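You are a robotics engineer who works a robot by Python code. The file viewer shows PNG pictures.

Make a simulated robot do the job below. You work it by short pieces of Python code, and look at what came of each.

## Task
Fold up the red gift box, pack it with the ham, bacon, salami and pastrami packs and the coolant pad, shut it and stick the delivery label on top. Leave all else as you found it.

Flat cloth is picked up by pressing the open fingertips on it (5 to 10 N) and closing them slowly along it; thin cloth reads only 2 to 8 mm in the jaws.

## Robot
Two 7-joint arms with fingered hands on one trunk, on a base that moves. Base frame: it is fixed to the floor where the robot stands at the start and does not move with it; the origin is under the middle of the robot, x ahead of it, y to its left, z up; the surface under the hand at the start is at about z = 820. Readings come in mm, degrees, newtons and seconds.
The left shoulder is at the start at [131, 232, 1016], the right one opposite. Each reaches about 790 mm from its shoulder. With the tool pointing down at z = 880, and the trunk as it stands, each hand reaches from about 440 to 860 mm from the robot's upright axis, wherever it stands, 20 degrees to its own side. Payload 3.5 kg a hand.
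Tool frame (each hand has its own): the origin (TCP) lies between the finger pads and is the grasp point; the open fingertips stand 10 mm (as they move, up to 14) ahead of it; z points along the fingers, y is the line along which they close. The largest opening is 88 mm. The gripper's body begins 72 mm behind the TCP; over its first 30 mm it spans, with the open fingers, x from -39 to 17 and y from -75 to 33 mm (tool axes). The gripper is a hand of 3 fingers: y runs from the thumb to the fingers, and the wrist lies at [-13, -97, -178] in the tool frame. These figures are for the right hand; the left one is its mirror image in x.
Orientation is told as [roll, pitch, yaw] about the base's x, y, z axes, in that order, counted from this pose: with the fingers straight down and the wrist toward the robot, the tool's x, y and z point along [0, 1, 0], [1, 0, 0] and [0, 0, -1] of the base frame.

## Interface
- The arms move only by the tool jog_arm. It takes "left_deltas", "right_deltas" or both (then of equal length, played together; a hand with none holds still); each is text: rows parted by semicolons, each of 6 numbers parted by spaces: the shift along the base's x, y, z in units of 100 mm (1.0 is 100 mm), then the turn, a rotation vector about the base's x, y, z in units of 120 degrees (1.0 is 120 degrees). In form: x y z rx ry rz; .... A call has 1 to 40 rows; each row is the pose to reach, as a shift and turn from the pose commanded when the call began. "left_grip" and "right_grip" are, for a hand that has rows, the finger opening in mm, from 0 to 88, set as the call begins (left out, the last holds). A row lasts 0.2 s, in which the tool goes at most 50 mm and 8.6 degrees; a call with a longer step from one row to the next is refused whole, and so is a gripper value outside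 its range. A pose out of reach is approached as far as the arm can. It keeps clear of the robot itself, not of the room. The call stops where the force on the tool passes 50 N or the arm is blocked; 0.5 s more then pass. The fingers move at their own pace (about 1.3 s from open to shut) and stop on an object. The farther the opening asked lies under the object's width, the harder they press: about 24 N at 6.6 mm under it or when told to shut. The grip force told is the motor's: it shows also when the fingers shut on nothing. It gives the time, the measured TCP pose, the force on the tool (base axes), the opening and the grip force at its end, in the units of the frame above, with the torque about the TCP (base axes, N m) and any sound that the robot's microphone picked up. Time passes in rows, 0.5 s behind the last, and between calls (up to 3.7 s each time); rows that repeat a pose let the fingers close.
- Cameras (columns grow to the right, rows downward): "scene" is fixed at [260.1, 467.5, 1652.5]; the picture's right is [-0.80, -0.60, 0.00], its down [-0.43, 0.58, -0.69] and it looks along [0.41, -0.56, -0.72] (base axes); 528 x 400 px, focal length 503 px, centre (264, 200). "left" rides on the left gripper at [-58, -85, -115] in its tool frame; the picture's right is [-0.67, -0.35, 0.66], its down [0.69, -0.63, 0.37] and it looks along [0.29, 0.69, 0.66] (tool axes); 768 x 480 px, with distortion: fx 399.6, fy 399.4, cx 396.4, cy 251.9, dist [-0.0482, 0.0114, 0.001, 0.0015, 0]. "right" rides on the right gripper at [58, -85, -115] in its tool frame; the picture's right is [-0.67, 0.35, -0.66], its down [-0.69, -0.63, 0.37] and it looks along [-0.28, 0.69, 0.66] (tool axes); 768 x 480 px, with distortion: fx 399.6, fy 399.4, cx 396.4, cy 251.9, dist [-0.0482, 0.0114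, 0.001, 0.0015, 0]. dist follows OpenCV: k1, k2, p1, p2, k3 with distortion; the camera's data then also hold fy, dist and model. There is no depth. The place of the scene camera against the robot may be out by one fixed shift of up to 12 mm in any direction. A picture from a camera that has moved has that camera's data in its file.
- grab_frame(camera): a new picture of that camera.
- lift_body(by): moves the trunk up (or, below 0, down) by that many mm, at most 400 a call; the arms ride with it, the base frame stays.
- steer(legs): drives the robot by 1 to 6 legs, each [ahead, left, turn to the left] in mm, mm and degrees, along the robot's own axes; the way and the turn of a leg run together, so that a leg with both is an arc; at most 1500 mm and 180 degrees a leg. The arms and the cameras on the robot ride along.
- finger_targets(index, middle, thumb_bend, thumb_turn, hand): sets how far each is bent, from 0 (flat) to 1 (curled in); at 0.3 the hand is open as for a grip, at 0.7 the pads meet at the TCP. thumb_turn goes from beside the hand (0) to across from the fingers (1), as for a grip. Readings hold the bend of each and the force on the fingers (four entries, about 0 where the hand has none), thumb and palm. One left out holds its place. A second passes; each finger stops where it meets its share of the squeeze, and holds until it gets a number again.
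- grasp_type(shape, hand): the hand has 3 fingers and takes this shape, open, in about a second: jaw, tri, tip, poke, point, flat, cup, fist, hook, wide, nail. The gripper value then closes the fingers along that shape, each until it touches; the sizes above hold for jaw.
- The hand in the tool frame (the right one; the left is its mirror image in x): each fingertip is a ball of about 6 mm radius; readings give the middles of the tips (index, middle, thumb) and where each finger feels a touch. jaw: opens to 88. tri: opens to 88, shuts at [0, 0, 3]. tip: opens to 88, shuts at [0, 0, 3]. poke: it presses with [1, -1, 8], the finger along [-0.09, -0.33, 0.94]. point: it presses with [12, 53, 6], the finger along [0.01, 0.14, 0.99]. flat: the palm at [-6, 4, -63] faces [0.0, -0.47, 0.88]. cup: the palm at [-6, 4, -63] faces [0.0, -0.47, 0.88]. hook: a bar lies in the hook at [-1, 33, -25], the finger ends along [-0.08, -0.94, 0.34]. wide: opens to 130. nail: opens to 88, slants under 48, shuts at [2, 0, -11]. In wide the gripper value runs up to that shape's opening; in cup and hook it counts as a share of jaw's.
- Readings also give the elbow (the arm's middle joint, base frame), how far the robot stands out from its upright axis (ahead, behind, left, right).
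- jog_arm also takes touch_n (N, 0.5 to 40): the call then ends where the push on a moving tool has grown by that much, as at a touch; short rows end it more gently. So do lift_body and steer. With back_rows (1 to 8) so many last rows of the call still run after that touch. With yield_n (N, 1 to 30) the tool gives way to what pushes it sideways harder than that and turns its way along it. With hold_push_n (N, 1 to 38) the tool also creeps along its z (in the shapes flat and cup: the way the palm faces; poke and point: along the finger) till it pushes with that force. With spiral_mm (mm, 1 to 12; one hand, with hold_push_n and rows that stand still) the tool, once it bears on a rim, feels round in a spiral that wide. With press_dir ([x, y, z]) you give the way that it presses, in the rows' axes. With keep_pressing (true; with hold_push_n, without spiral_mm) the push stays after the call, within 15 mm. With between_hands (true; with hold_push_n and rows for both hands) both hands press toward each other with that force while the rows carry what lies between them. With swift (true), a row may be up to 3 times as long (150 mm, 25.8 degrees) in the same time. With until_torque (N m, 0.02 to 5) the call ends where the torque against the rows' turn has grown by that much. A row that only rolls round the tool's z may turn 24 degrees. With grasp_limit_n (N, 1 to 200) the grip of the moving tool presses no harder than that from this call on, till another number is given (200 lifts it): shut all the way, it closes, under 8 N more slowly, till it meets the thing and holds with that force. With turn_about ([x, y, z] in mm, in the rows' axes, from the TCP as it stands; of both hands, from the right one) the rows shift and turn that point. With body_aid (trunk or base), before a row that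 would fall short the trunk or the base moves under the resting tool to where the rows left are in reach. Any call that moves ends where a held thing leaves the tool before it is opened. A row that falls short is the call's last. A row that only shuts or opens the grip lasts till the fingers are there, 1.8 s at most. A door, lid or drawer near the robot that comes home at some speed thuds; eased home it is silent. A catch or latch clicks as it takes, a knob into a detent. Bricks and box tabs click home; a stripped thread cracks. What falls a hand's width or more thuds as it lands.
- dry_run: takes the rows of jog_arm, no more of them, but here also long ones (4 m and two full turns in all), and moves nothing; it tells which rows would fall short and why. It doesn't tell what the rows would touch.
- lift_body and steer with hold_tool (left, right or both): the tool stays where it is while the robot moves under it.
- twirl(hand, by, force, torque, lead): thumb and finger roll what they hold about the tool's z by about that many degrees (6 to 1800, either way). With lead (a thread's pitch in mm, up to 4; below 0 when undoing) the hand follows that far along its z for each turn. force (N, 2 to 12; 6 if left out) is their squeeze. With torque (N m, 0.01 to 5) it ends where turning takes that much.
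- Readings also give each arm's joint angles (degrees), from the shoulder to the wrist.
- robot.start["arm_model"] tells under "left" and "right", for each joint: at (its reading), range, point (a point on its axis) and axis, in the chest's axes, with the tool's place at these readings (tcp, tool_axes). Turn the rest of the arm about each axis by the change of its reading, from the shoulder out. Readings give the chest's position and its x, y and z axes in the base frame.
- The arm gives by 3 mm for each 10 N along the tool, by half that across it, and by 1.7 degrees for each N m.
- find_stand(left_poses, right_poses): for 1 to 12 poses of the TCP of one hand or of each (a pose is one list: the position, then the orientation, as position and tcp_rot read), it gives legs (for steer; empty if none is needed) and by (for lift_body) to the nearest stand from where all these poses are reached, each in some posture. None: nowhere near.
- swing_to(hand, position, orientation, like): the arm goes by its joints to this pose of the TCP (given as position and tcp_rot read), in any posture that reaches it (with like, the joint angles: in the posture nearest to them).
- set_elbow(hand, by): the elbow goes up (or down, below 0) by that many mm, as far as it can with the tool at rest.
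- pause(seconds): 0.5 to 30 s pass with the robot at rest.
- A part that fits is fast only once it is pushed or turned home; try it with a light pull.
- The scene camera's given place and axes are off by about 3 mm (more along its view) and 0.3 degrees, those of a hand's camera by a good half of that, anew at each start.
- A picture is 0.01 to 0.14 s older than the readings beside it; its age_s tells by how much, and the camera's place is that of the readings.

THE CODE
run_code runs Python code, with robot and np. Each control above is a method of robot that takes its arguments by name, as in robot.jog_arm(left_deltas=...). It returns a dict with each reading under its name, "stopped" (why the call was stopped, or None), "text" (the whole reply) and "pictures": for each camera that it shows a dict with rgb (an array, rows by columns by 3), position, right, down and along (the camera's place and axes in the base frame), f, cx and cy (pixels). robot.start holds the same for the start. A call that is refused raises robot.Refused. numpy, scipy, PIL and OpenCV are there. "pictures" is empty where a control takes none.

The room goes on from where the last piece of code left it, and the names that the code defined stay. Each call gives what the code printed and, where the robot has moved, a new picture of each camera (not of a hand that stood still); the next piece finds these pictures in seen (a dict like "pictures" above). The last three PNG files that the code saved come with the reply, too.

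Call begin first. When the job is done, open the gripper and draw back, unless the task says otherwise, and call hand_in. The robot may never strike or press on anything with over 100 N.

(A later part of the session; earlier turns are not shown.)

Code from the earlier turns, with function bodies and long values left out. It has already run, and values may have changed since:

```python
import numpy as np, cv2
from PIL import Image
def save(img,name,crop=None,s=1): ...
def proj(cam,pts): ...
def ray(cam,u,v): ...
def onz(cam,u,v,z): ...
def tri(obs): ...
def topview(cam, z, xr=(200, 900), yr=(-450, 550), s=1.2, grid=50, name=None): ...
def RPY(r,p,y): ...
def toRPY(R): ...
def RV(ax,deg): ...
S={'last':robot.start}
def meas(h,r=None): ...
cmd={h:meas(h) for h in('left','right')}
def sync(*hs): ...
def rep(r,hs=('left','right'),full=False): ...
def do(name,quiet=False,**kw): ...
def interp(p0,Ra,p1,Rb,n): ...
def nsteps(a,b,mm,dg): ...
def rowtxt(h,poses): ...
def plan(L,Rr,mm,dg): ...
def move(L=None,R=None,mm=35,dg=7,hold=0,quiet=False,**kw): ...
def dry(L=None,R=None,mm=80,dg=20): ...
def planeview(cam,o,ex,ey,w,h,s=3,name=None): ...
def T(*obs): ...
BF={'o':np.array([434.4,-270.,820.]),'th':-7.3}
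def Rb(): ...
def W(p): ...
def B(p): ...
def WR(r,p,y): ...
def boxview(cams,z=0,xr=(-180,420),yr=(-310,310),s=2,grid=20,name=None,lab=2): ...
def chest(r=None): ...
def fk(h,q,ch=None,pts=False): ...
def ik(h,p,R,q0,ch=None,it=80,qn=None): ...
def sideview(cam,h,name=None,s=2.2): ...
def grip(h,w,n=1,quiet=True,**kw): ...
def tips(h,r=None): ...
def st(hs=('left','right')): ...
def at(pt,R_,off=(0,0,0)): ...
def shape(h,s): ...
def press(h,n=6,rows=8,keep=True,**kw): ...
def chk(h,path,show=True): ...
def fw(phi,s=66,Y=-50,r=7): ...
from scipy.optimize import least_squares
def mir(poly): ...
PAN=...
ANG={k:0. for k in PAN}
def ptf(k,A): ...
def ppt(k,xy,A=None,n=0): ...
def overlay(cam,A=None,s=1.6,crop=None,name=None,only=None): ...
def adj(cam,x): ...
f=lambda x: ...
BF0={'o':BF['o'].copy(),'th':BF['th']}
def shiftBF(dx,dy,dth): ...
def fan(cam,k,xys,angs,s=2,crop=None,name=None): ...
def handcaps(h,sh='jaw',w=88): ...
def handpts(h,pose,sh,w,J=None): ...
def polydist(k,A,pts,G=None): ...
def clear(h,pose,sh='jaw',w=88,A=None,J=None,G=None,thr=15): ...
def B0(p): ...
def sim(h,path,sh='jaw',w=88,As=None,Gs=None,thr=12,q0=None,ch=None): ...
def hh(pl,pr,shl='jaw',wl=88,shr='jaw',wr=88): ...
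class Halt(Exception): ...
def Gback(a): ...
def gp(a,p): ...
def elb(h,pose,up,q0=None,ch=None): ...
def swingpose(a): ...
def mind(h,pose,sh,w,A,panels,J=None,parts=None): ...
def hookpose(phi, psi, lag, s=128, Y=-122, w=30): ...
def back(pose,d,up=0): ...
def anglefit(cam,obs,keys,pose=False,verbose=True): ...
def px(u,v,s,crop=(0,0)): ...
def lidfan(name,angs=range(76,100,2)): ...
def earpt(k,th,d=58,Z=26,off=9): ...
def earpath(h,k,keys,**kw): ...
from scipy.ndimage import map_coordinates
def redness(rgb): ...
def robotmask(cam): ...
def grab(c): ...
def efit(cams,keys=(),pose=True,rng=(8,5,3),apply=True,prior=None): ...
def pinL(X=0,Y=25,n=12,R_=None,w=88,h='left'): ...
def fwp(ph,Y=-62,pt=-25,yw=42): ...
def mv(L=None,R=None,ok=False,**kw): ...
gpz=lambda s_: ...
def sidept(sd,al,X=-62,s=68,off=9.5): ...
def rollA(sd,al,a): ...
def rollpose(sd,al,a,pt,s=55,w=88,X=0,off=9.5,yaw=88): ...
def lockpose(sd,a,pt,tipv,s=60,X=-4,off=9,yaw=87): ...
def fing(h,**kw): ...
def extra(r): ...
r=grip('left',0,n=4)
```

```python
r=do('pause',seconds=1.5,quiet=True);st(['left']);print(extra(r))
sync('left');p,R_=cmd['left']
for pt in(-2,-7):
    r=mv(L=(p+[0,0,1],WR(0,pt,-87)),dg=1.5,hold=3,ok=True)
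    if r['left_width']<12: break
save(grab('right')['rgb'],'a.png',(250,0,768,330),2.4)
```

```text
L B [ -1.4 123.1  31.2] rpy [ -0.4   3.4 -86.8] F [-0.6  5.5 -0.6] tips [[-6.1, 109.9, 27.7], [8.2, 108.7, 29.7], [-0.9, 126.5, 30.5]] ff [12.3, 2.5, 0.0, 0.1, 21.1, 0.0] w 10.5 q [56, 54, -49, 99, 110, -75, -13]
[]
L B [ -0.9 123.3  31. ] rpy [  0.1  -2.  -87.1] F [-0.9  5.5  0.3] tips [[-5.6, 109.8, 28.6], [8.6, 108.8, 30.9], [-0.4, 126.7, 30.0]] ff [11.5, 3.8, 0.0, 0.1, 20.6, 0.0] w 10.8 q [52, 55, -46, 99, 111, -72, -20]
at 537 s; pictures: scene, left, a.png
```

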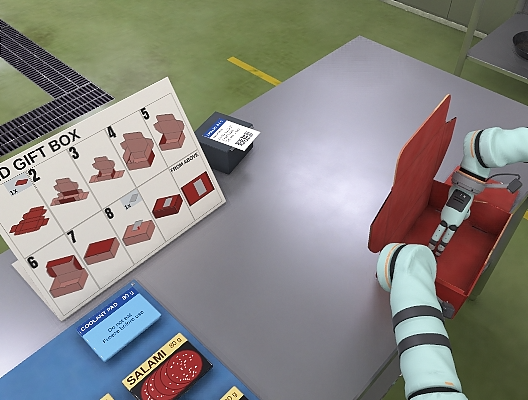

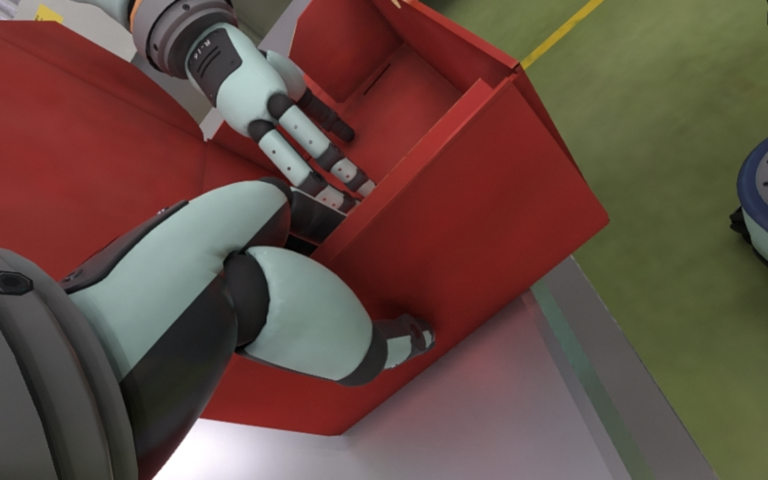

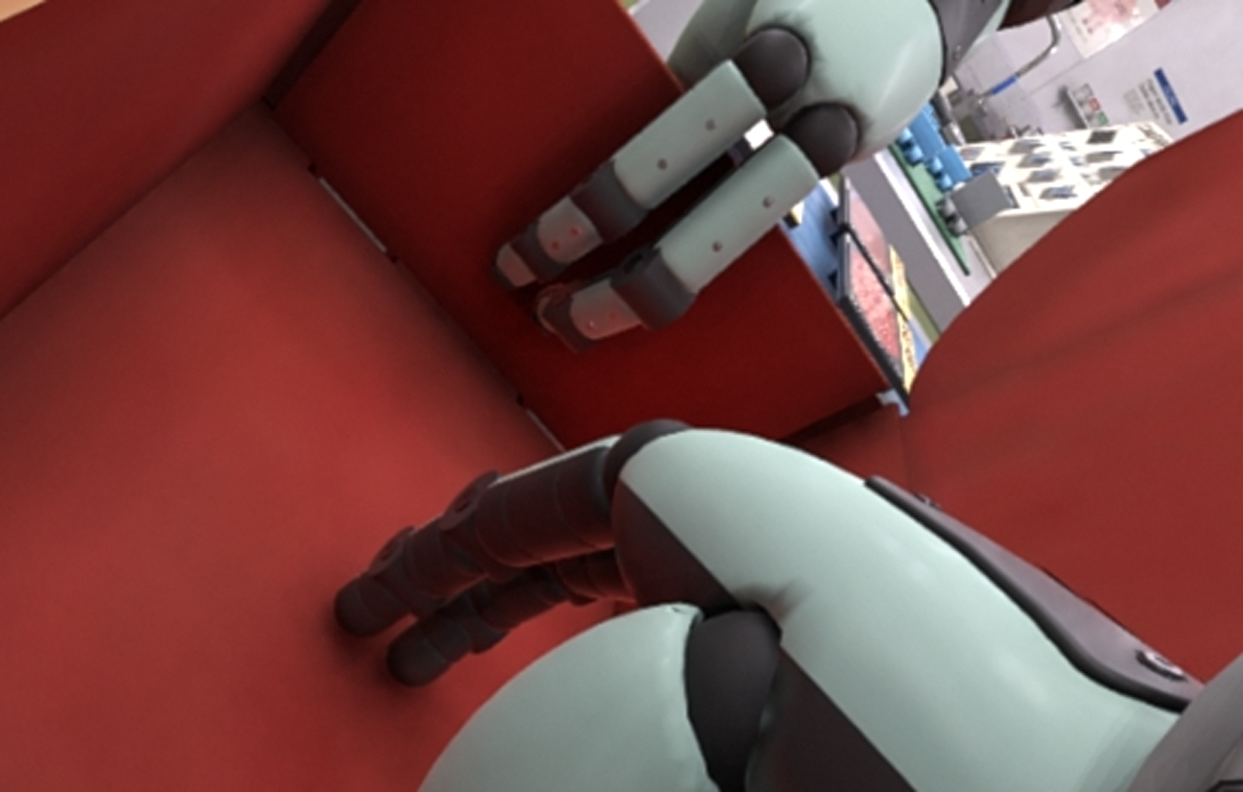

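```python
p,R_=cmd['left']
r=mv(L=(p+Rb()@[0,-2,-1],WR(0,8,-87)),dg=1.5,hold=4,ok=True)
a=cv2.resize(grab('right')['rgb'][0:240,330:680],None,fx=2.2,fy=2.2,interpolation=cv2.INTER_CUBIC)
r=mv(L=(p+Rb()@[0,-2,0],WR(0,3,-87)),dg=1.5,hold=1,ok=True)
r=grip('left',60,n=5);st();print(extra(r))
b=cv2.resize(grab('right')['rgb'][0:240,330:680],None,fx=2.2,fy=2.2,interpolation=cv2.INTER_CUBIC)
Image.fromarray(np.hstack([a,b])).save('a.png')
```

```text
['heard: click, click']
L B [ -2.4 123.1  30.6] rpy [  0.1   7.9 -87.2] F [-1.3  7.5  1.2] tips [[-6.4, 111.6, 26.6], [6.3, 110.9, 29.6], [-1.9, 127.6, 29.5]] ff [11.2, 3.4, 0.1, 0.0, 22.4, 0.1] w 11.3 q [60, 53, -52, 99, 108, -78, -9]
L B [ -2.6 123.4  30.6] rpy [ -0.    3.  -86.9] F [-1.   6.6  0.2] tips [[-6.5, 111.6, 27.6], [6.2, 108.9, 30.4], [-2.2, 127.8, 29.1]] ff [10.4, 3.5, 0.0, 0.1, 20.4, 0.0] w 11.1 q [56, 54, -49, 99, 109, -75, -14]
L B [ -2.7 123.5  31.1] rpy [ -0.1   3.  -86.9] F [-0.6  0.6 -0.5] tips [[-5.7, 87.5, 26.2], [8.1, 88.4, 26.0], [-4.7, 160.8, 30.5]] ff [0.0, 0.0, 0.1, 0.0, 0.1, 0.0] w 59.3 q [56, 54, -49, 99, 109, -75, -14]
R B [  5.6 -39.5  11.6] rpy [-0.2 -0.7 86. ] F [ 0.7  1.5 15.3] tips [[3.5, 1.6, 10.1], [17.2, 1.1, 8.9], [2.9, -80.8, 8.1]] ff [0.0, 6.9, 0.1, 0.0, 7.5, 0.0] w 69.9 q [65, 34, -55, 81, 110, -74, -24]
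['heard: click, click, click, click']
at 545 s; pictures: scene, left, a.png
```

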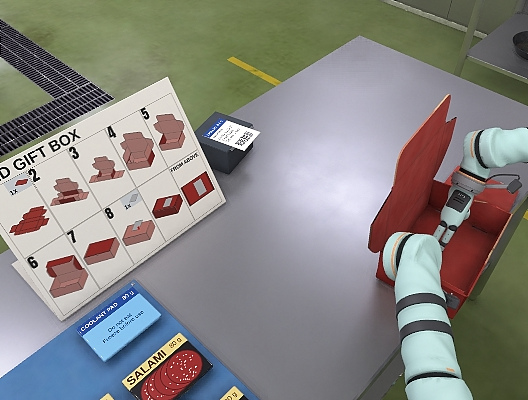

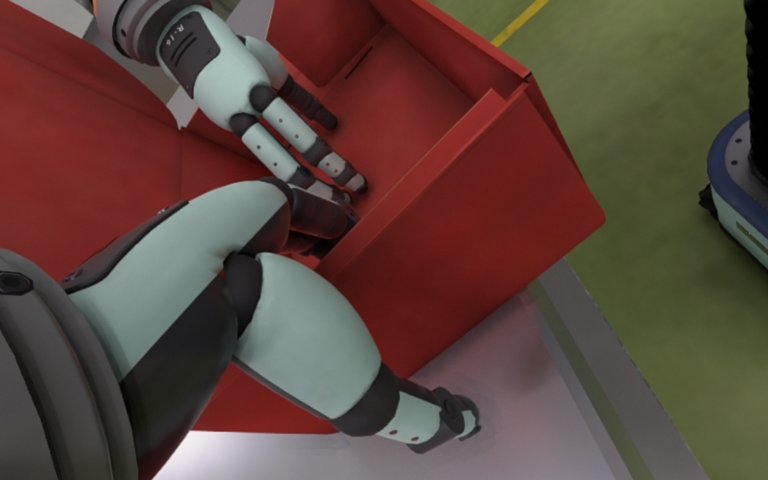

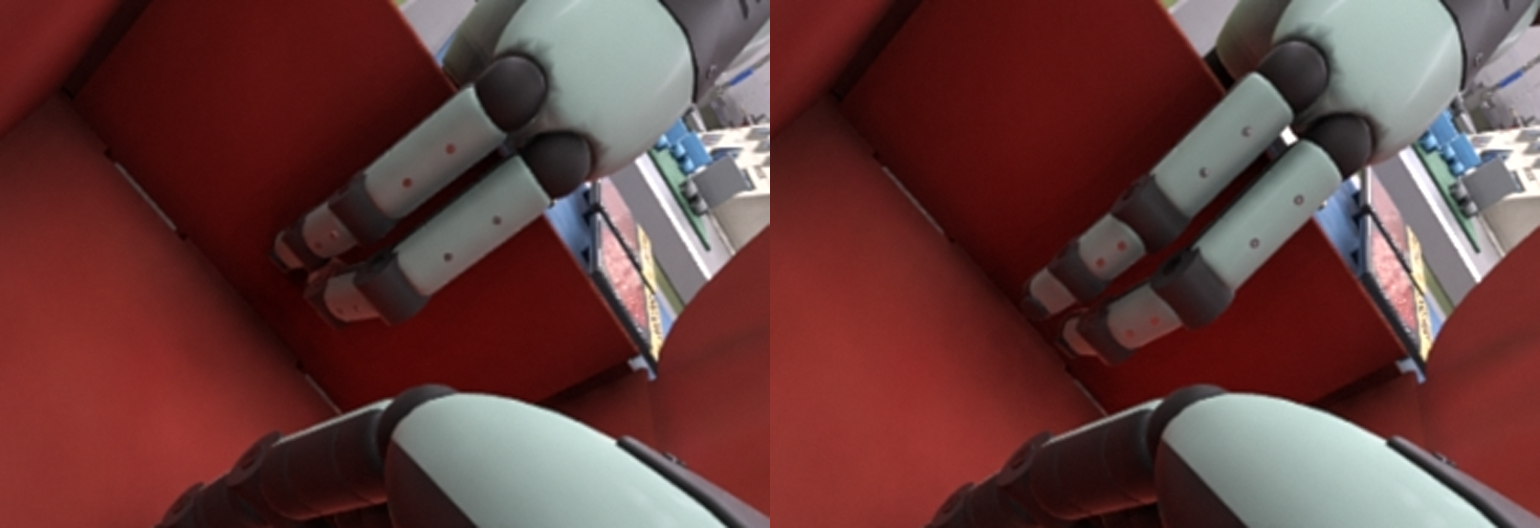

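```python
ANG.update(SL=90,TL=70,IL=110,FL=90,KL=90,F=88,K=88)
r=mv(L=at((0,122,110),WR(0,0,-87)),mm=12)
r=shape('left','poke');print(r['left_fingertips'])
PK={'left':np.array([-0.8,3.9,4.1]),'right':np.array([0.8,3.9,4.1])}
Rk=WR(0,-15,-80)
r=mv(L=at((5,118,104),Rk,PK['left']),mm=12)
cs=[grab(c) for c in('scene','left','right')]
overlay(cs[1],name='b.png');save(cs[2]['rgb'],'a.png',(250,0,768,330),2.4)
```

```text
L B [  0.4 118.6 112.7] rpy [  0.3  -0.2 -86.9] F [-0.5  0.1  0.1] tips [[-2.5, 82.3, 109.8], [11.2, 83.3, 109.7], [-1.6, 155.8, 110.0]] ff [0.0, 0.1, 0.0, 0.0, 0.0, 0.1] w 59.3 q [62, 59, -46, 103, 118, -78, -9]
[[-1.5, 4.6, 4.0], [7.6, -2.2, -38.5], [-9.7, 0.9, -31.0]]
L B [  3.8 126.3 105.4] rpy [  0.  -14.9 -80.3] F [-0.1 -0.1 -0.1] tips [[2.1, 125.9, 103.9], [9.2, 140.2, 141.7], [-3.8, 137.1, 138.4]] ff [0.0, 0.0, 0.0, 0.0, 0.0, 0.0] w 0.0 q [49, 60, -36, 106, 117, -63, -18]
at 550 s; pictures: scene, left, b.png, a.png
```

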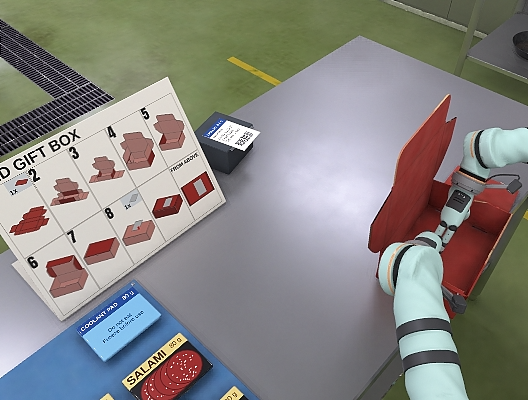

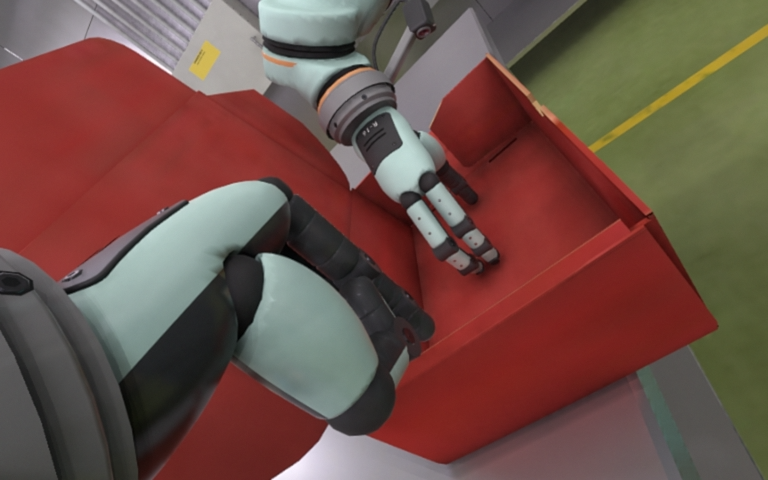

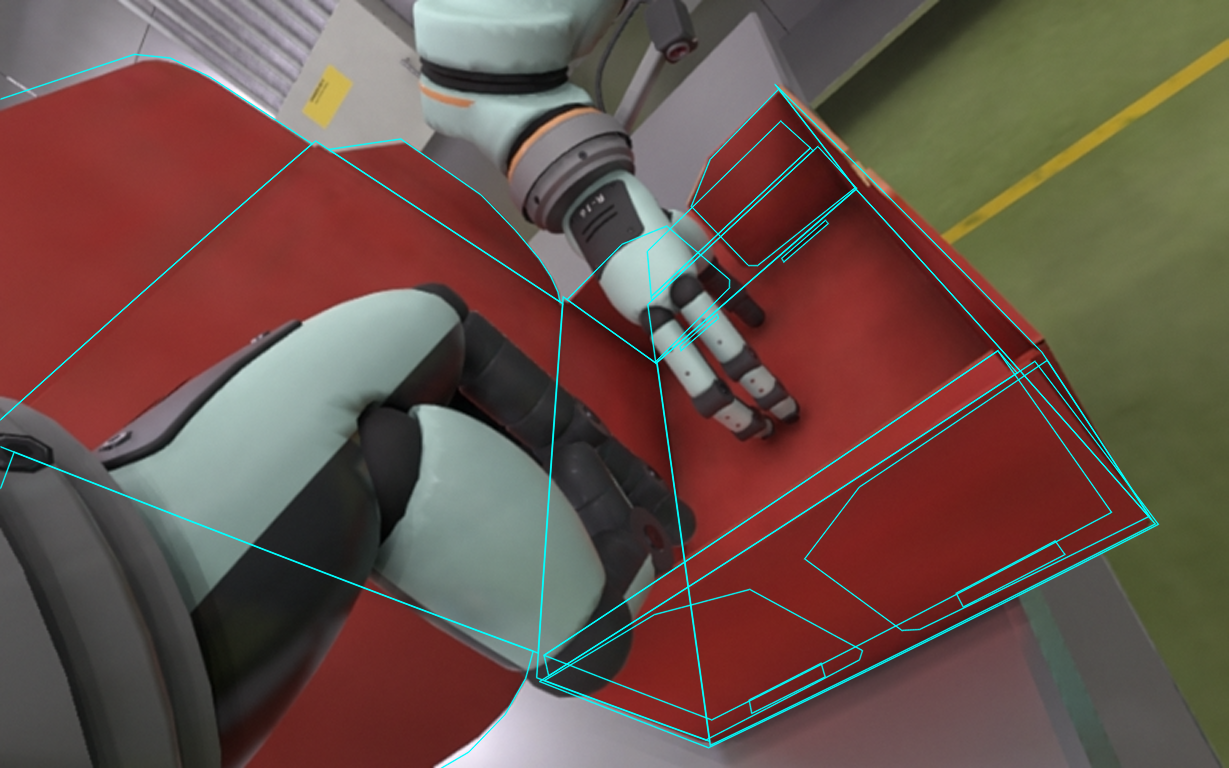

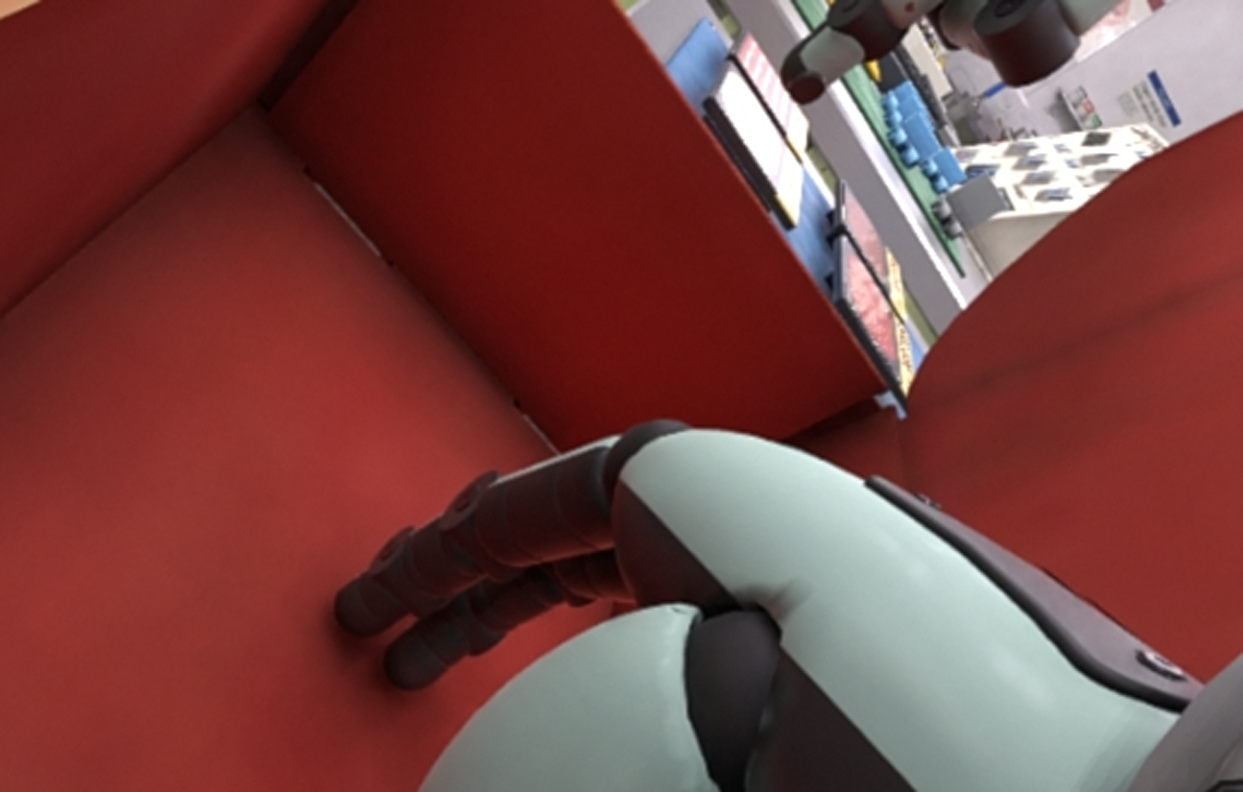

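```python
r=mv(L=at((8,118,100),Rk,PK['left']),mm=6,hold=1)
r=mv(L=at((8,118,80),Rk,PK['left']),mm=3,touch_n=3)
r=press('left',8,rows=8,keep=False,press_dir=[0,0,-1]);print(extra(r))
a=cv2.resize(grab('right')['rgb'][0:240,330:680],None,fx=2.2,fy=2.2,interpolation=cv2.INTER_CUBIC)
p,R_=cmd['left']
r=mv(L=[(p+[0,0,25],R_),at((-20,230,150),WR(0,-5,-65))],mm=15)
b=cv2.resize(grab('right')['rgb'][0:240,330:680],None,fx=2.2,fy=2.2,interpolation=cv2.INTER_CUBIC)
Image.fromarray(np.hstack([a,b])).save('a.png')
sync('right');p,R_=cmd['right']
r=mv(R=[(p+[0,0,105],R_),at((-30,-200,150),WR(0,-5,65))],mm=20)
shape('left','jaw')
cs=[grab(c) for c in('scene','left','right')]
ANG.update(TL=82,IL=98)
efit(cs,['K','lid','F'])
overlay(cs[1],name='b.png');overlay(cs[2],name='c.png');print(B0(BF['o']),BF['th']-BF0['th'])
```

```text
L B [  8.  121.1 102.6] rpy [ -0.1 -14.9 -79.6] F [ 0.3 -1.3  0.3] tips [[6.3, 120.7, 101.1], [13.3, 135.1, 138.9], [1.2, 130.6, 136.2]] ff [0.0, 0.0, 0.0, 0.0, 0.0, 0.0] w 0.0 q [49, 60, -37, 105, 116, -63, -18]
["stopped in row 7 (left hand): the force on the tool changed by as much as was asked; the commanded pose now lies on the row's line, as far along as the tool got"]
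L B [  7.8 122.1  88.8] rpy [ -0.1 -15.  -79.6] F [-0.1 -0.2  1.3] tips [[6.1, 121.7, 87.3], [13.1, 136.2, 125.1], [1.0, 131.7, 122.4]] ff [0.7, 0.0, 0.1, 0.1, 0.0, 0.0] w 0.0 q [48, 59, -37, 104, 115, -62, -20]
L B [  7.5 122.1  88.6] rpy [ -0.1 -15.2 -79.7] F [-0.9 -1.3  7.8] tips [[6.0, 120.1, 86.7], [12.8, 136.3, 124.8], [0.7, 131.8, 122.2]] ff [7.8, 0.0, 0.0, 0.1, 0.1, 0.0] w 0.0 q [48, 59, -37, 104, 115, -62, -20]
[]
L B [-21.8 229.8 147.8] rpy [ -0.   -5.  -65.2] F [ 0.3 -0.4  0.3] tips [[-23.6, 230.4, 145.6], [-17.5, 238.8, 185.8], [-29.0, 233.0, 182.9]] ff [0.0, 0.1, 0.0, 0.1, 0.0, 0.1] w 0.0 q [44, 83, -31, 117, 118, -62, -3]
R B [ -32.2 -200.9  147. ] rpy [ 0.2 -5.1 64.9] F [ 1. -1.  0.] tips [[-19.7, -161.6, 147.5], [-5.8, -168.1, 147.6], [-49.0, -237.4, 140.7]] ff [0.1, 0.0, 0.1, 0.0, 0.0, 0.0] w 69.9 q [58, 70, -41, 107, 122, -71, -9]
fit {'K': 88.7, 'lid': -2.7, 'F': 85.8} pose [ 3.8 -3.8 -0.5] rms 0.56 {'floor': 3, 'F': 99, 'K': 10, 'FR': 10, 'KL': 16, 'KR': 10, 'lid': 7, 'tuck': 46, 'DL': 37, 'DR': 44, 'SL': 39, 'SR': 20, 'IR': 56, 'TL': 24, 'TR': 3}
[-77.6   6.8   0. ] 6.853528037577987
at 562 s; pictures: scene, right, left, a.png, b.png, c.png
```

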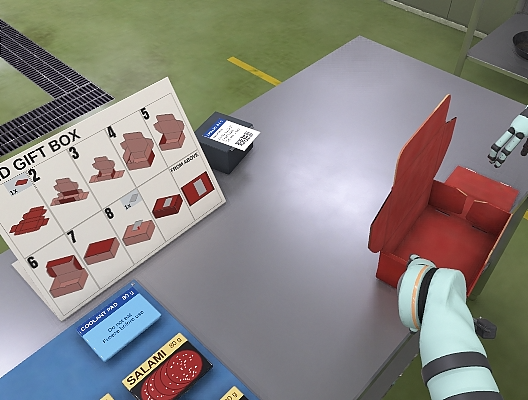

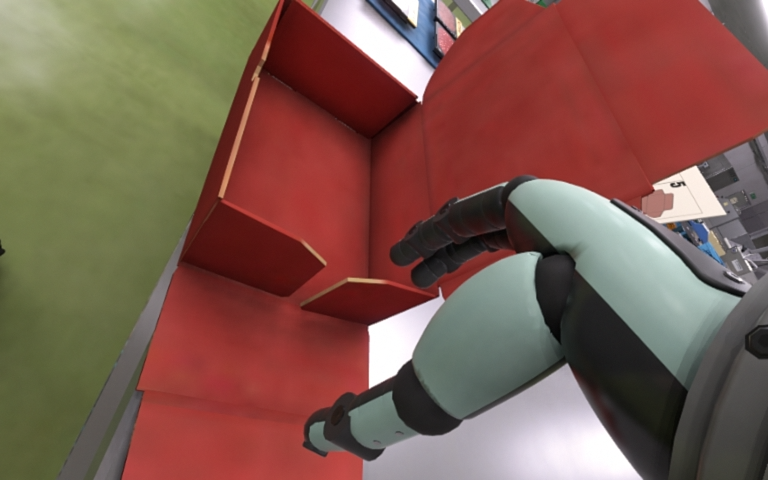

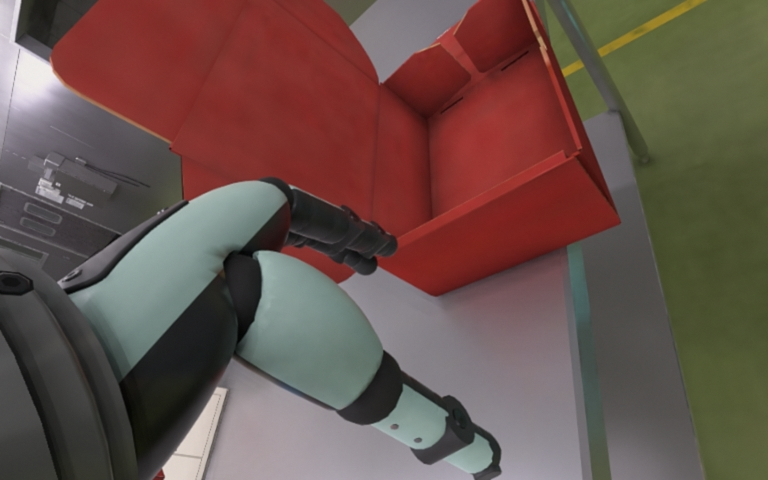

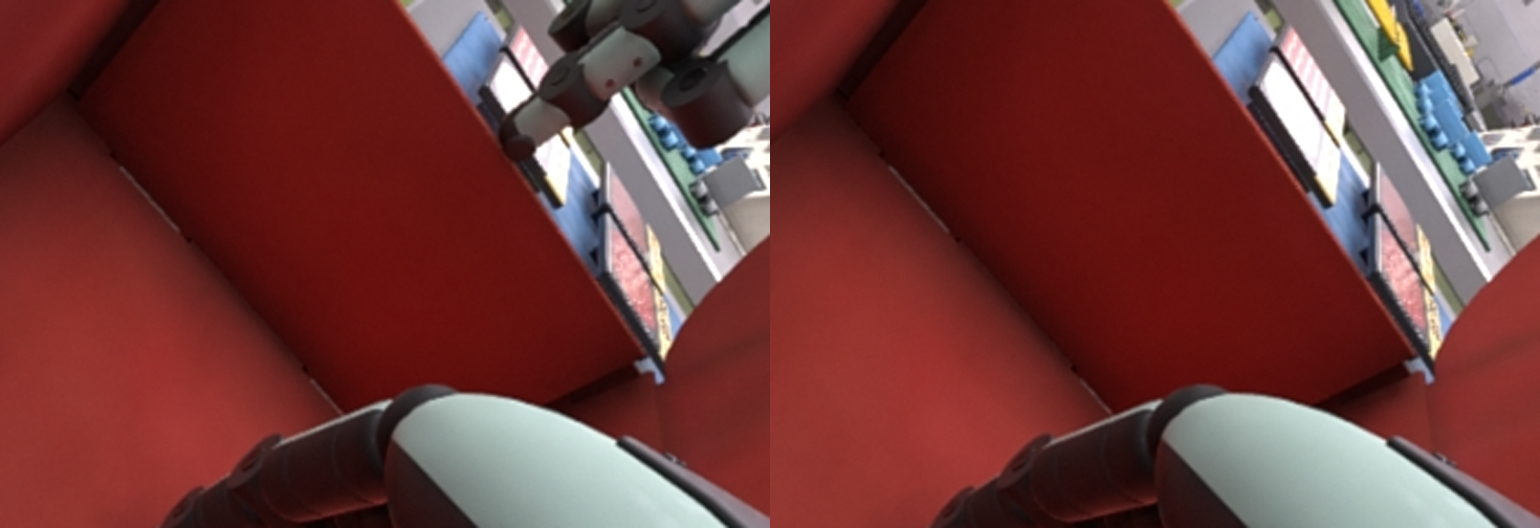

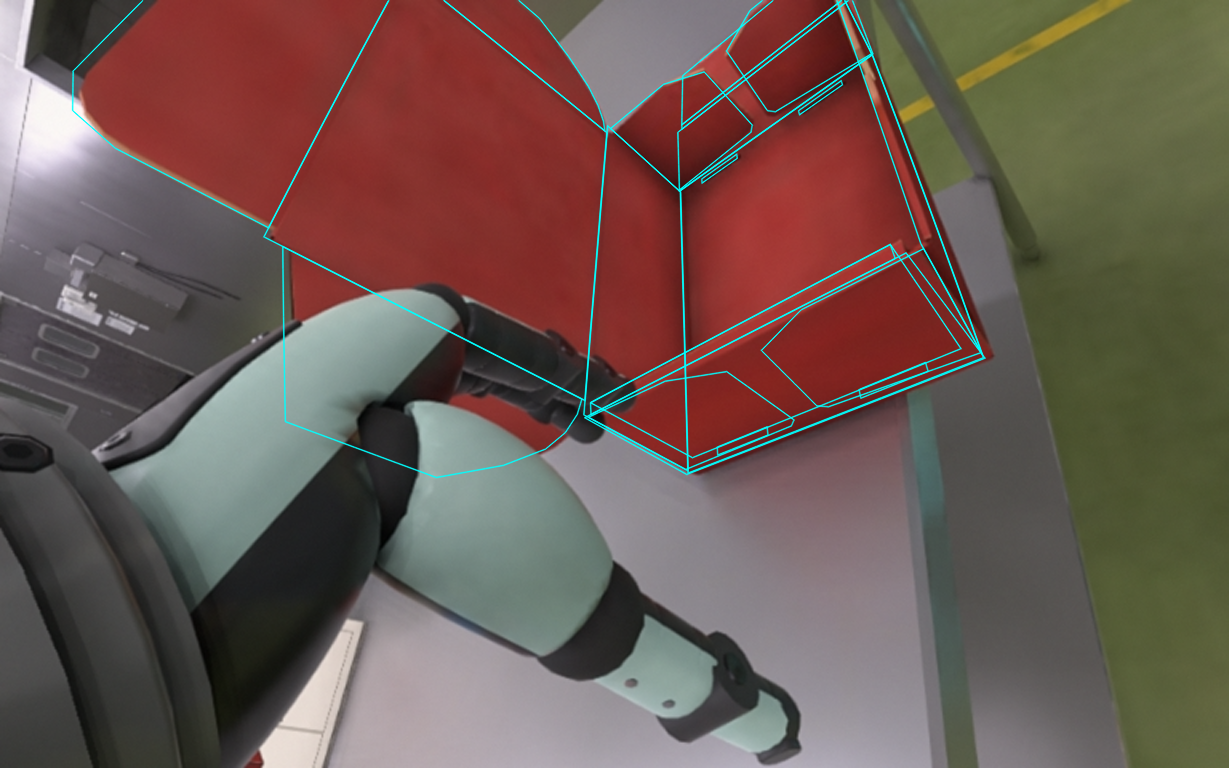

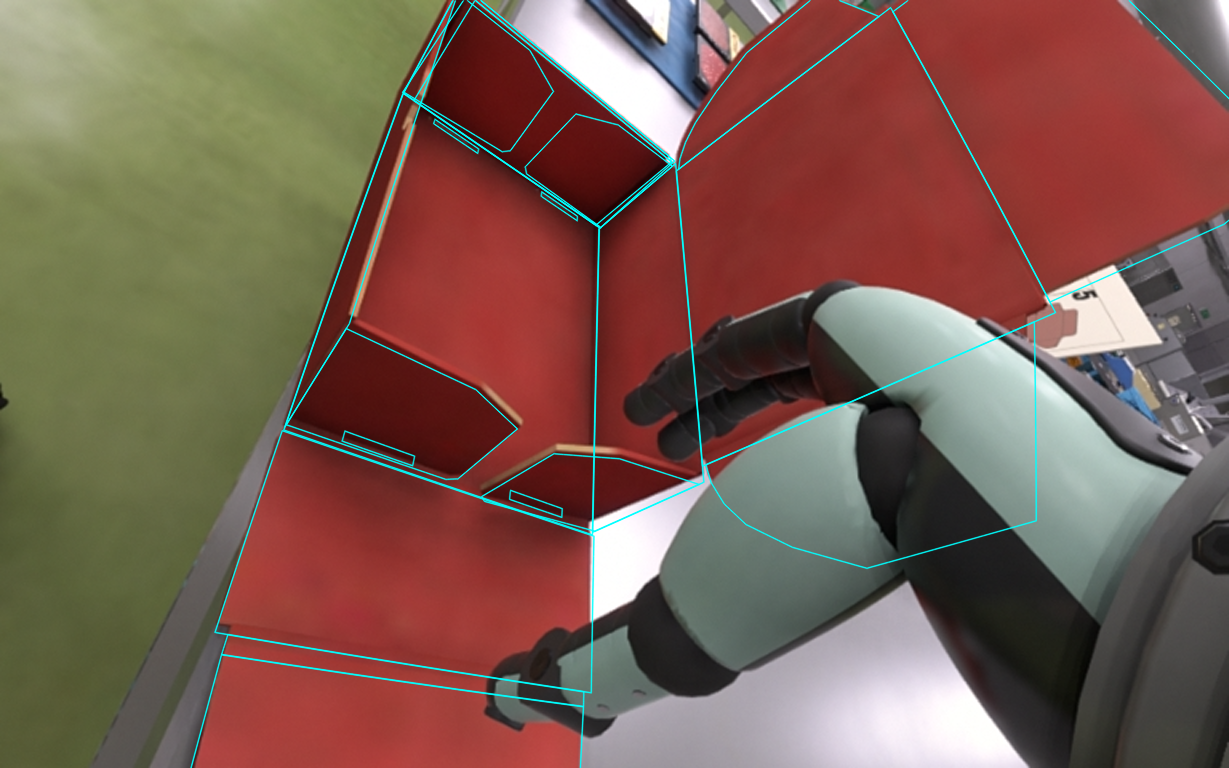

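```python
import inspect
ZT=1.5
def efit(cams,keys=(),pose=True,rng=(8,5,3),apply=True,skip=()):
    keys=list(keys);x=np.array([ANG[k] for k in keys]+[0,0,0.])
    RD=[cv2.GaussianBlur(redness(c['rgb']),(0,0),.6) for c in cams];RM=[robotmask(c) for c in cams]
    def unpack(x):
        A=dict(ANG);A.update(dict(zip(keys,x)));Rg=RV([0,0,1],x[-1]+1e-9);tg=np.array([x[-3],x[-2],0])
        return {k:(Rg@T_[0],Rg@T_[1]+tg) for k in PAN for T_ in[ptf(k,A)]}
    def P3(T_,k,l): return W(l@T_[k][0].T+T_[k][1])
    x0=x.copy()
    for R_ in rng:
        T_=unpack(x);M=[]
        for c,rd,rm in zip(cams,RD,RM):
            H,Wd=rd.shape;sil=np.zeros((H*2,Wd*2),np.uint8);cand=[]
            for k,v in PAN.items():
                poly=np.array(v[3],float)
                for n in(1.3,-1.3):
                    l=np.vstack([np.linspace([*a,n],[*b,n],max(3,int(np.linalg.norm(b-a)/7)),endpoint=False) for a,b in zip(poly,np.roll(poly,-1,0))])
                    Wp=P3(T_,k,l);d=Wp-c['position'];ok=(d@c['along'])/np.linalg.norm(d,axis=1)>.5
                    uv=proj(c,Wp)
                    if ok.sum()>2: cv2.fillPoly(sil,[((uv[ok]*2+.5)*16).astype(np.int32)],1,shift=4)
                    face=(c['position']-W(T_[k][1]))@(Rb()@T_[k][0][:,2])>0
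                    if (n>0)==face and k not in skip:
                        mid=(l+np.roll(l,-1,0))/2;um=(uv+np.roll(uv,-1,0))/2;tn=np.roll(uv,-1,0)-uv;L_=np.linalg.norm(tn,axis=1)
                        for i in np.where(ok&np.roll(ok,-1)&(L_>.5))[0]: cand.append((k,mid[i],um[i],np.array([tn[i,1],-tn[i,0]])/L_[i]))
            for k,l,u,n in cand:
                if not(R_+4<u[0]<Wd-R_-5 and R_+4<u[1]<H-R_-5): continue
                g=lambda t:sil[int((u[1]+t*n[1])*2+1),int((u[0]+t*n[0])*2+1)]
                if g(3)==g(-3): continue
                if g(3): n=-n
                ts=np.arange(-R_,R_+.1,.5);pp=u+ts[:,None]*n
                if rm[pp[:,1].astype(int),pp[:,0].astype(int)].any(): continue
                v=map_coordinates(rd,[pp[:,1],pp[:,0]],order=1)
                if v[0]<.42 or v[-1]>.3: continue
                th=(v[0]+v[-1])/2;i=np.argmax(v<th);t=ts[i-1]+.5*(v[i-1]-th)/(v[i-1]-v[i]+1e-9)
                M.append((c,k,l,u+t*n,n))
        groups={}
        for m in M: groups.setdefault((id(m[0]),m[1]),[]).append(m)
        G=[(g[0][0],g[0][1],np.array([m[2] for m in g]),np.array([m[3] for m in g]),np.array([m[4] for m in g])) for g in groups.values()]
        def f(x):
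            T_=unpack(x);o=[((proj(c,P3(T_,k,l))-u)*n).sum(1)*(1 if 'dist' not in c else .5) for c,k,l,u,n in G]
            return np.concatenate(o+[(x[:-3]-x0[:-3])*.1,x[-3:]*(.05 if pose else 100)])
        s=least_squares(f,x,loss='soft_l1',f_scale=.7);x=s.x
    print('fit',{k:round(float(v),1) for k,v in zip(keys,x)},'pose',x[-3:],'rms %.2f'%np.sqrt(np.mean(s.fun**2)),len(M))
    if apply:
        ANG.update({k:float(v) for k,v in zip(keys,x)});shiftBF(*x[-3:])
    return x
efit(cs,['K','lid','F'])
Rq=WR(0,0,-88)
r=mv(L=[at((0,121,130),Rq)],left_grip=44)
r=mv(L=[at((0,121,55),Rq)],mm=10)
r=grip('left',0,n=2,grasp_limit_n=15);st(['left'])
sync('left');p,R_=cmd['left']
dth=-11.5;dc=RV([0,0,1],BF0['th'])@np.array([4,-4,0.])
def carry(p,R_,f): 
    Rz=RV([0,0,1],dth*f+1e-9);return (BF['o']+Rz@(p-BF['o'])+dc*f+[0,0,2.],Rz@R_)
r=mv(L=[carry(p,R_,f) for f in(0,.33,.66,1)],mm=3,dg=1.2,hold=2)
p2,R2_=cmd['left']
r=mv(L=(p2-[0,0,2],R2_))
r=grip('left',44,n=2,grasp_limit_n=200)
BF['o']=BF['o']+dc;BF['th']+=dth
r=mv(L=[(p2+[0,0,70],R2_),at((-20,200,150),WR(0,-5,-65))],mm=15)
r=mv(R=at((-30,-200,150),WR(0,-5,65)))
cs=[grab(c) for c in('scene','left','right')]
efit(cs,['K','lid','F'],rng=(14,10,8,5,3))
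overlay(cs[0],s=3.2,crop=(220,60,528,400),name='a.png');overlay(cs[2],name='c.png');print(B0(BF['o']),BF['th']-BF0['th'],B([*S['last']['robot x, y, heading'][:2],820]))
```

```text
fit {'K': 87.1, 'lid': -1.4, 'F': 85.8} pose [-1.6  1.6  0.3] rms 0.51 582
L B [  1.7 121.9 129. ] rpy [  0.    0.1 -87.8] F [ 0.2 -0.1  0.2] tips [[-1.9, 93.5, 125.9], [12.4, 95.1, 126.2], [1.2, 149.8, 126.8]] ff [0.0, 0.0, 0.0, 0.1, 0.0, 0.0] w 43.0 q [64, 59, -45, 102, 121, -82, -9]
L B [  3.2 120.8  54.2] rpy [  0.    0.1 -87.8] F [ 0.7 -0.3 -0.7] tips [[-0.4, 92.4, 51.1], [13.9, 94.1, 51.4], [2.7, 148.7, 52.0]] ff [0.0, 0.1, 0.1, 0.1, 0.0, 0.0] w 43.0 q [57, 54, -46, 99, 113, -76, -16]
L B [  3.1 120.7  54.2] rpy [  0.    0.1 -87.8] F [0.4 0.6 0. ] tips [[-1.5, 113.7, 50.7], [11.4, 113.4, 51.3], [2.3, 129.6, 52.1]] ff [9.9, 4.6, 0.1, 0.0, 14.4, 0.0] w 5.0 q [57, 54, -46, 99, 113, -76, -16]
L B [ 29.6 114.4  55.3] rpy [  0.    0.1 -99.5] F [ 0.3  0.2 -0.1] tips [[23.7, 108.5, 51.8], [35.9, 105.9, 52.0], [30.1, 124.8, 53.3]] ff [10.0, 4.3, 0.1, 0.0, 14.5, 0.0] w 5.0 q [62, 48, -47, 85, 124, -86, -30]
L B [ 31.5 113.6  54.9] rpy [ -0.2  -0.1 -99.5] F [-0.3  0.8  0. ] tips [[25.6, 107.7, 51.4], [37.7, 105.1, 51.6], [32.0, 124.0, 52.9]] ff [9.8, 4.5, 0.0, 0.0, 14.5, 0.1] w 5.0 q [62, 48, -47, 84, 124, -86, -30]
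L B [-21.9 200.  148.8] rpy [ -0.2  -5.  -65.2] F [ 0.  -0.1  0.5] tips [[-14.4, 172.0, 146.6], [-2.4, 179.2, 148.6], [-34.0, 225.6, 143.6]] ff [0.0, 0.0, 0.0, 0.0, 0.0, 0.1] w 43.0 q [56, 70, -37, 102, 126, -75, -13]
R B [ -29.3 -199.7  147. ] rpy [-0.1 -5.3 65. ] F [-0.1  0.5  0. ] tips [[-16.8, -160.4, 147.6], [-3.0, -166.8, 147.8], [-46.1, -236.2, 140.6]] ff [0.0, 0.1, 0.0, 0.0, 0.0, 0.1] w 69.9 q [55, 77, -41, 120, 108, -62, 10]
fit {'K': 87.2, 'lid': -1.5, 'F': 85.2} pose [8.5 0.6 3.8] rms 0.66 567
[-66.8   4.1   0. ] -0.52915150535721 [-519.1  -24.8    0. ]
at 577 s; pictures: scene, right, left, a.png, c.png
```

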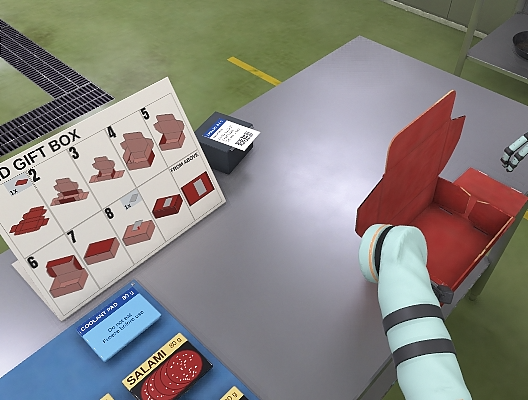

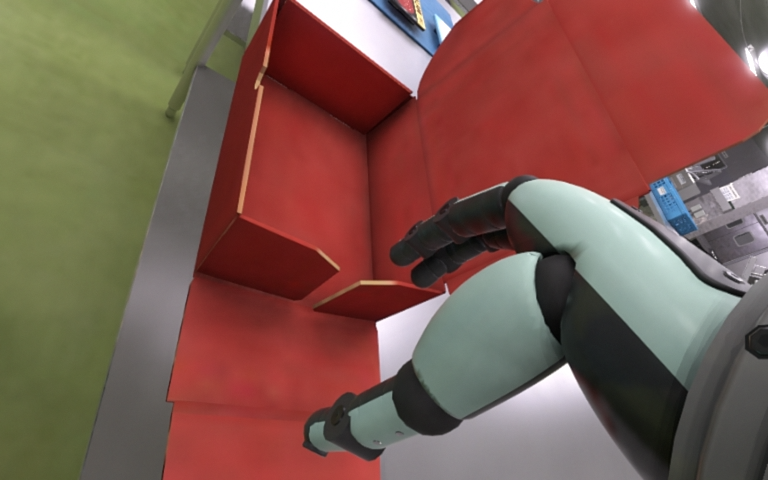

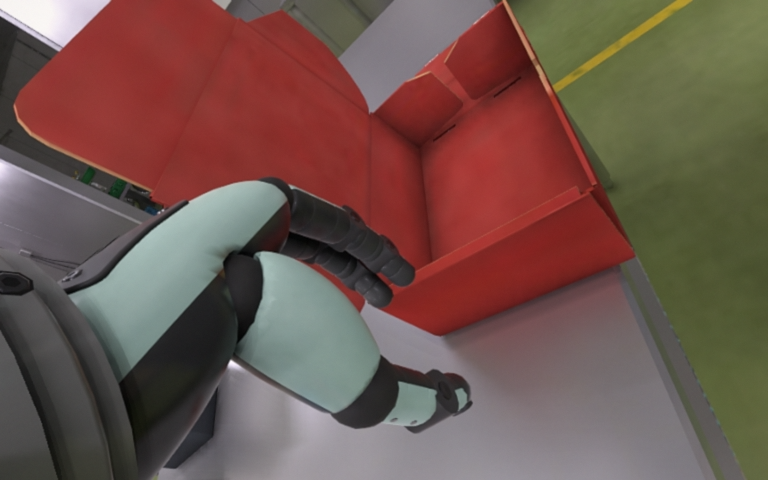

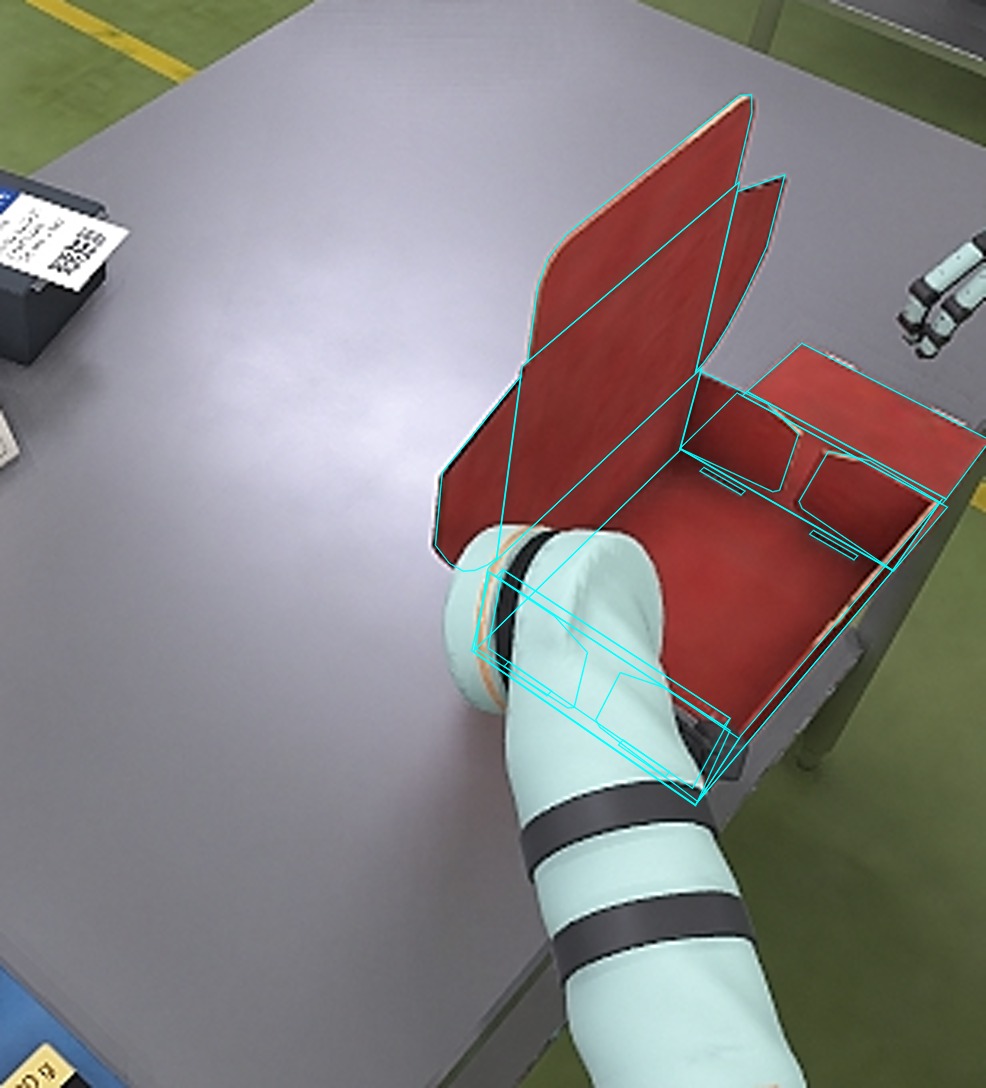

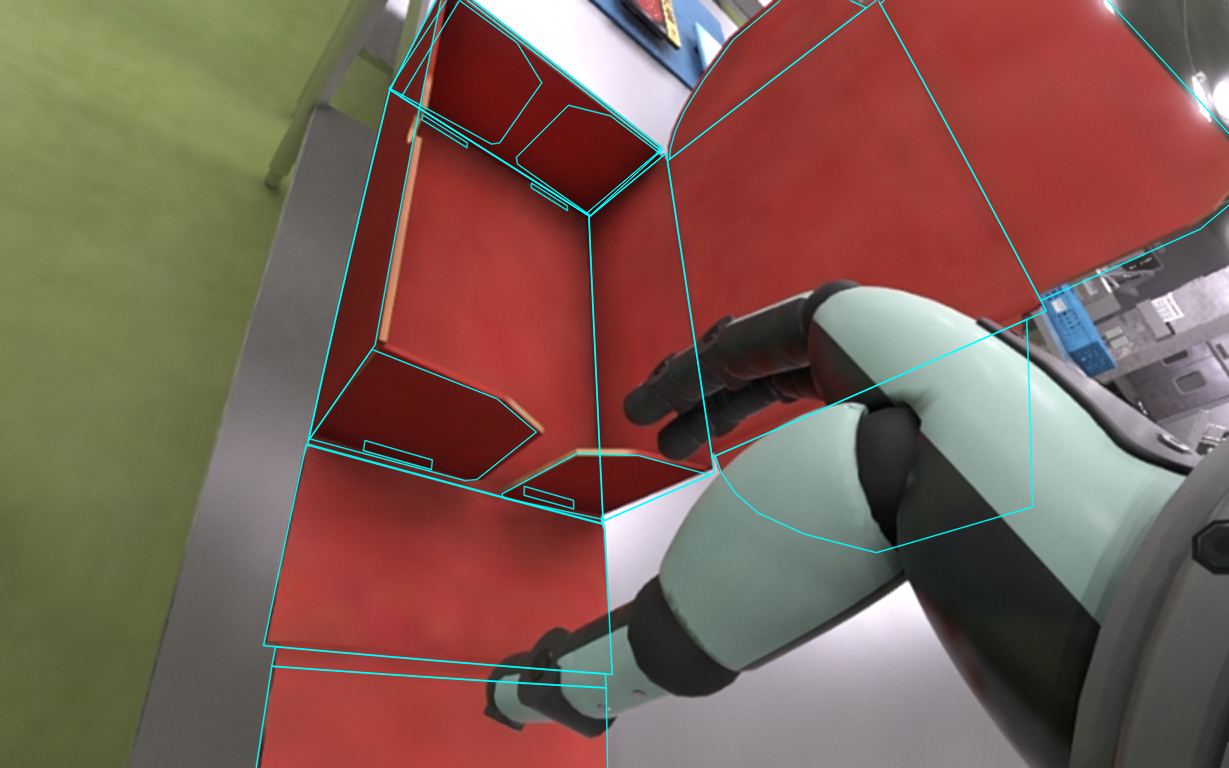

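```python
import inspect
st()
print(ANG)
```

```text
L B [-16.7 201.5 148.8] rpy [ -0.2  -5.  -69.1] F [ 0.3 -0.1  0.2] tips [[-11.1, 173.0, 146.6], [1.4, 179.4, 148.6], [-27.1, 227.8, 143.6]] ff [0.0, 0.0, 0.0, 0.1, 0.0, 0.0] w 43.0 q [56, 70, -37, 102, 126, -76, -13]
R B [ -51.1 -197.3  147. ] rpy [-0.1 -5.3 61.1] F [-0.1  0.5  0. ] tips [[-36.1, -158.9, 147.6], [-22.7, -166.3, 147.8], [-70.3, -232.6, 140.6]] ff [0.0, 0.1, 0.0, 0.0, 0.0, 0.1] w 69.9 q [55, 77, -41, 120, 108, -62, 10]
{'floor': 0.0, 'F': 85.24631561409173, 'K': 87.15861406339776, 'FL': 90, 'FR': 88, 'KL': 90, 'KR': 86, 'lid': -1.4889697409587004, 'tuck': 0.0, 'DL': 0.0, 'DR': 0.0, 'SL': 90, 'TL': 82, 'IL': 98, 'SR': 0.0, 'TR': 0.0, 'IR': 0.0}
at 577 s; pictures: none, as the robot has not moved
```

```python
cs=grab('scene');cl=grab('left');cr=grab('right')
overlay(cs,s=2,name='a.png');overlay(cl,s=1.3,name='b.png');overlay(cr,s=1.3,name='c.png')
print(BF,BF0, B0(W([0,0,0])))
```

```text
{'o': array([ 368.6, -257.5,  820. ]), 'th': np.float64(-7.82915150535721)} {'o': array([ 434.4, -270. ,  820. ]), 'th': -7.3} [-66.8   4.1   0. ]
at 577 s; pictures: a.png, b.png, c.png
```

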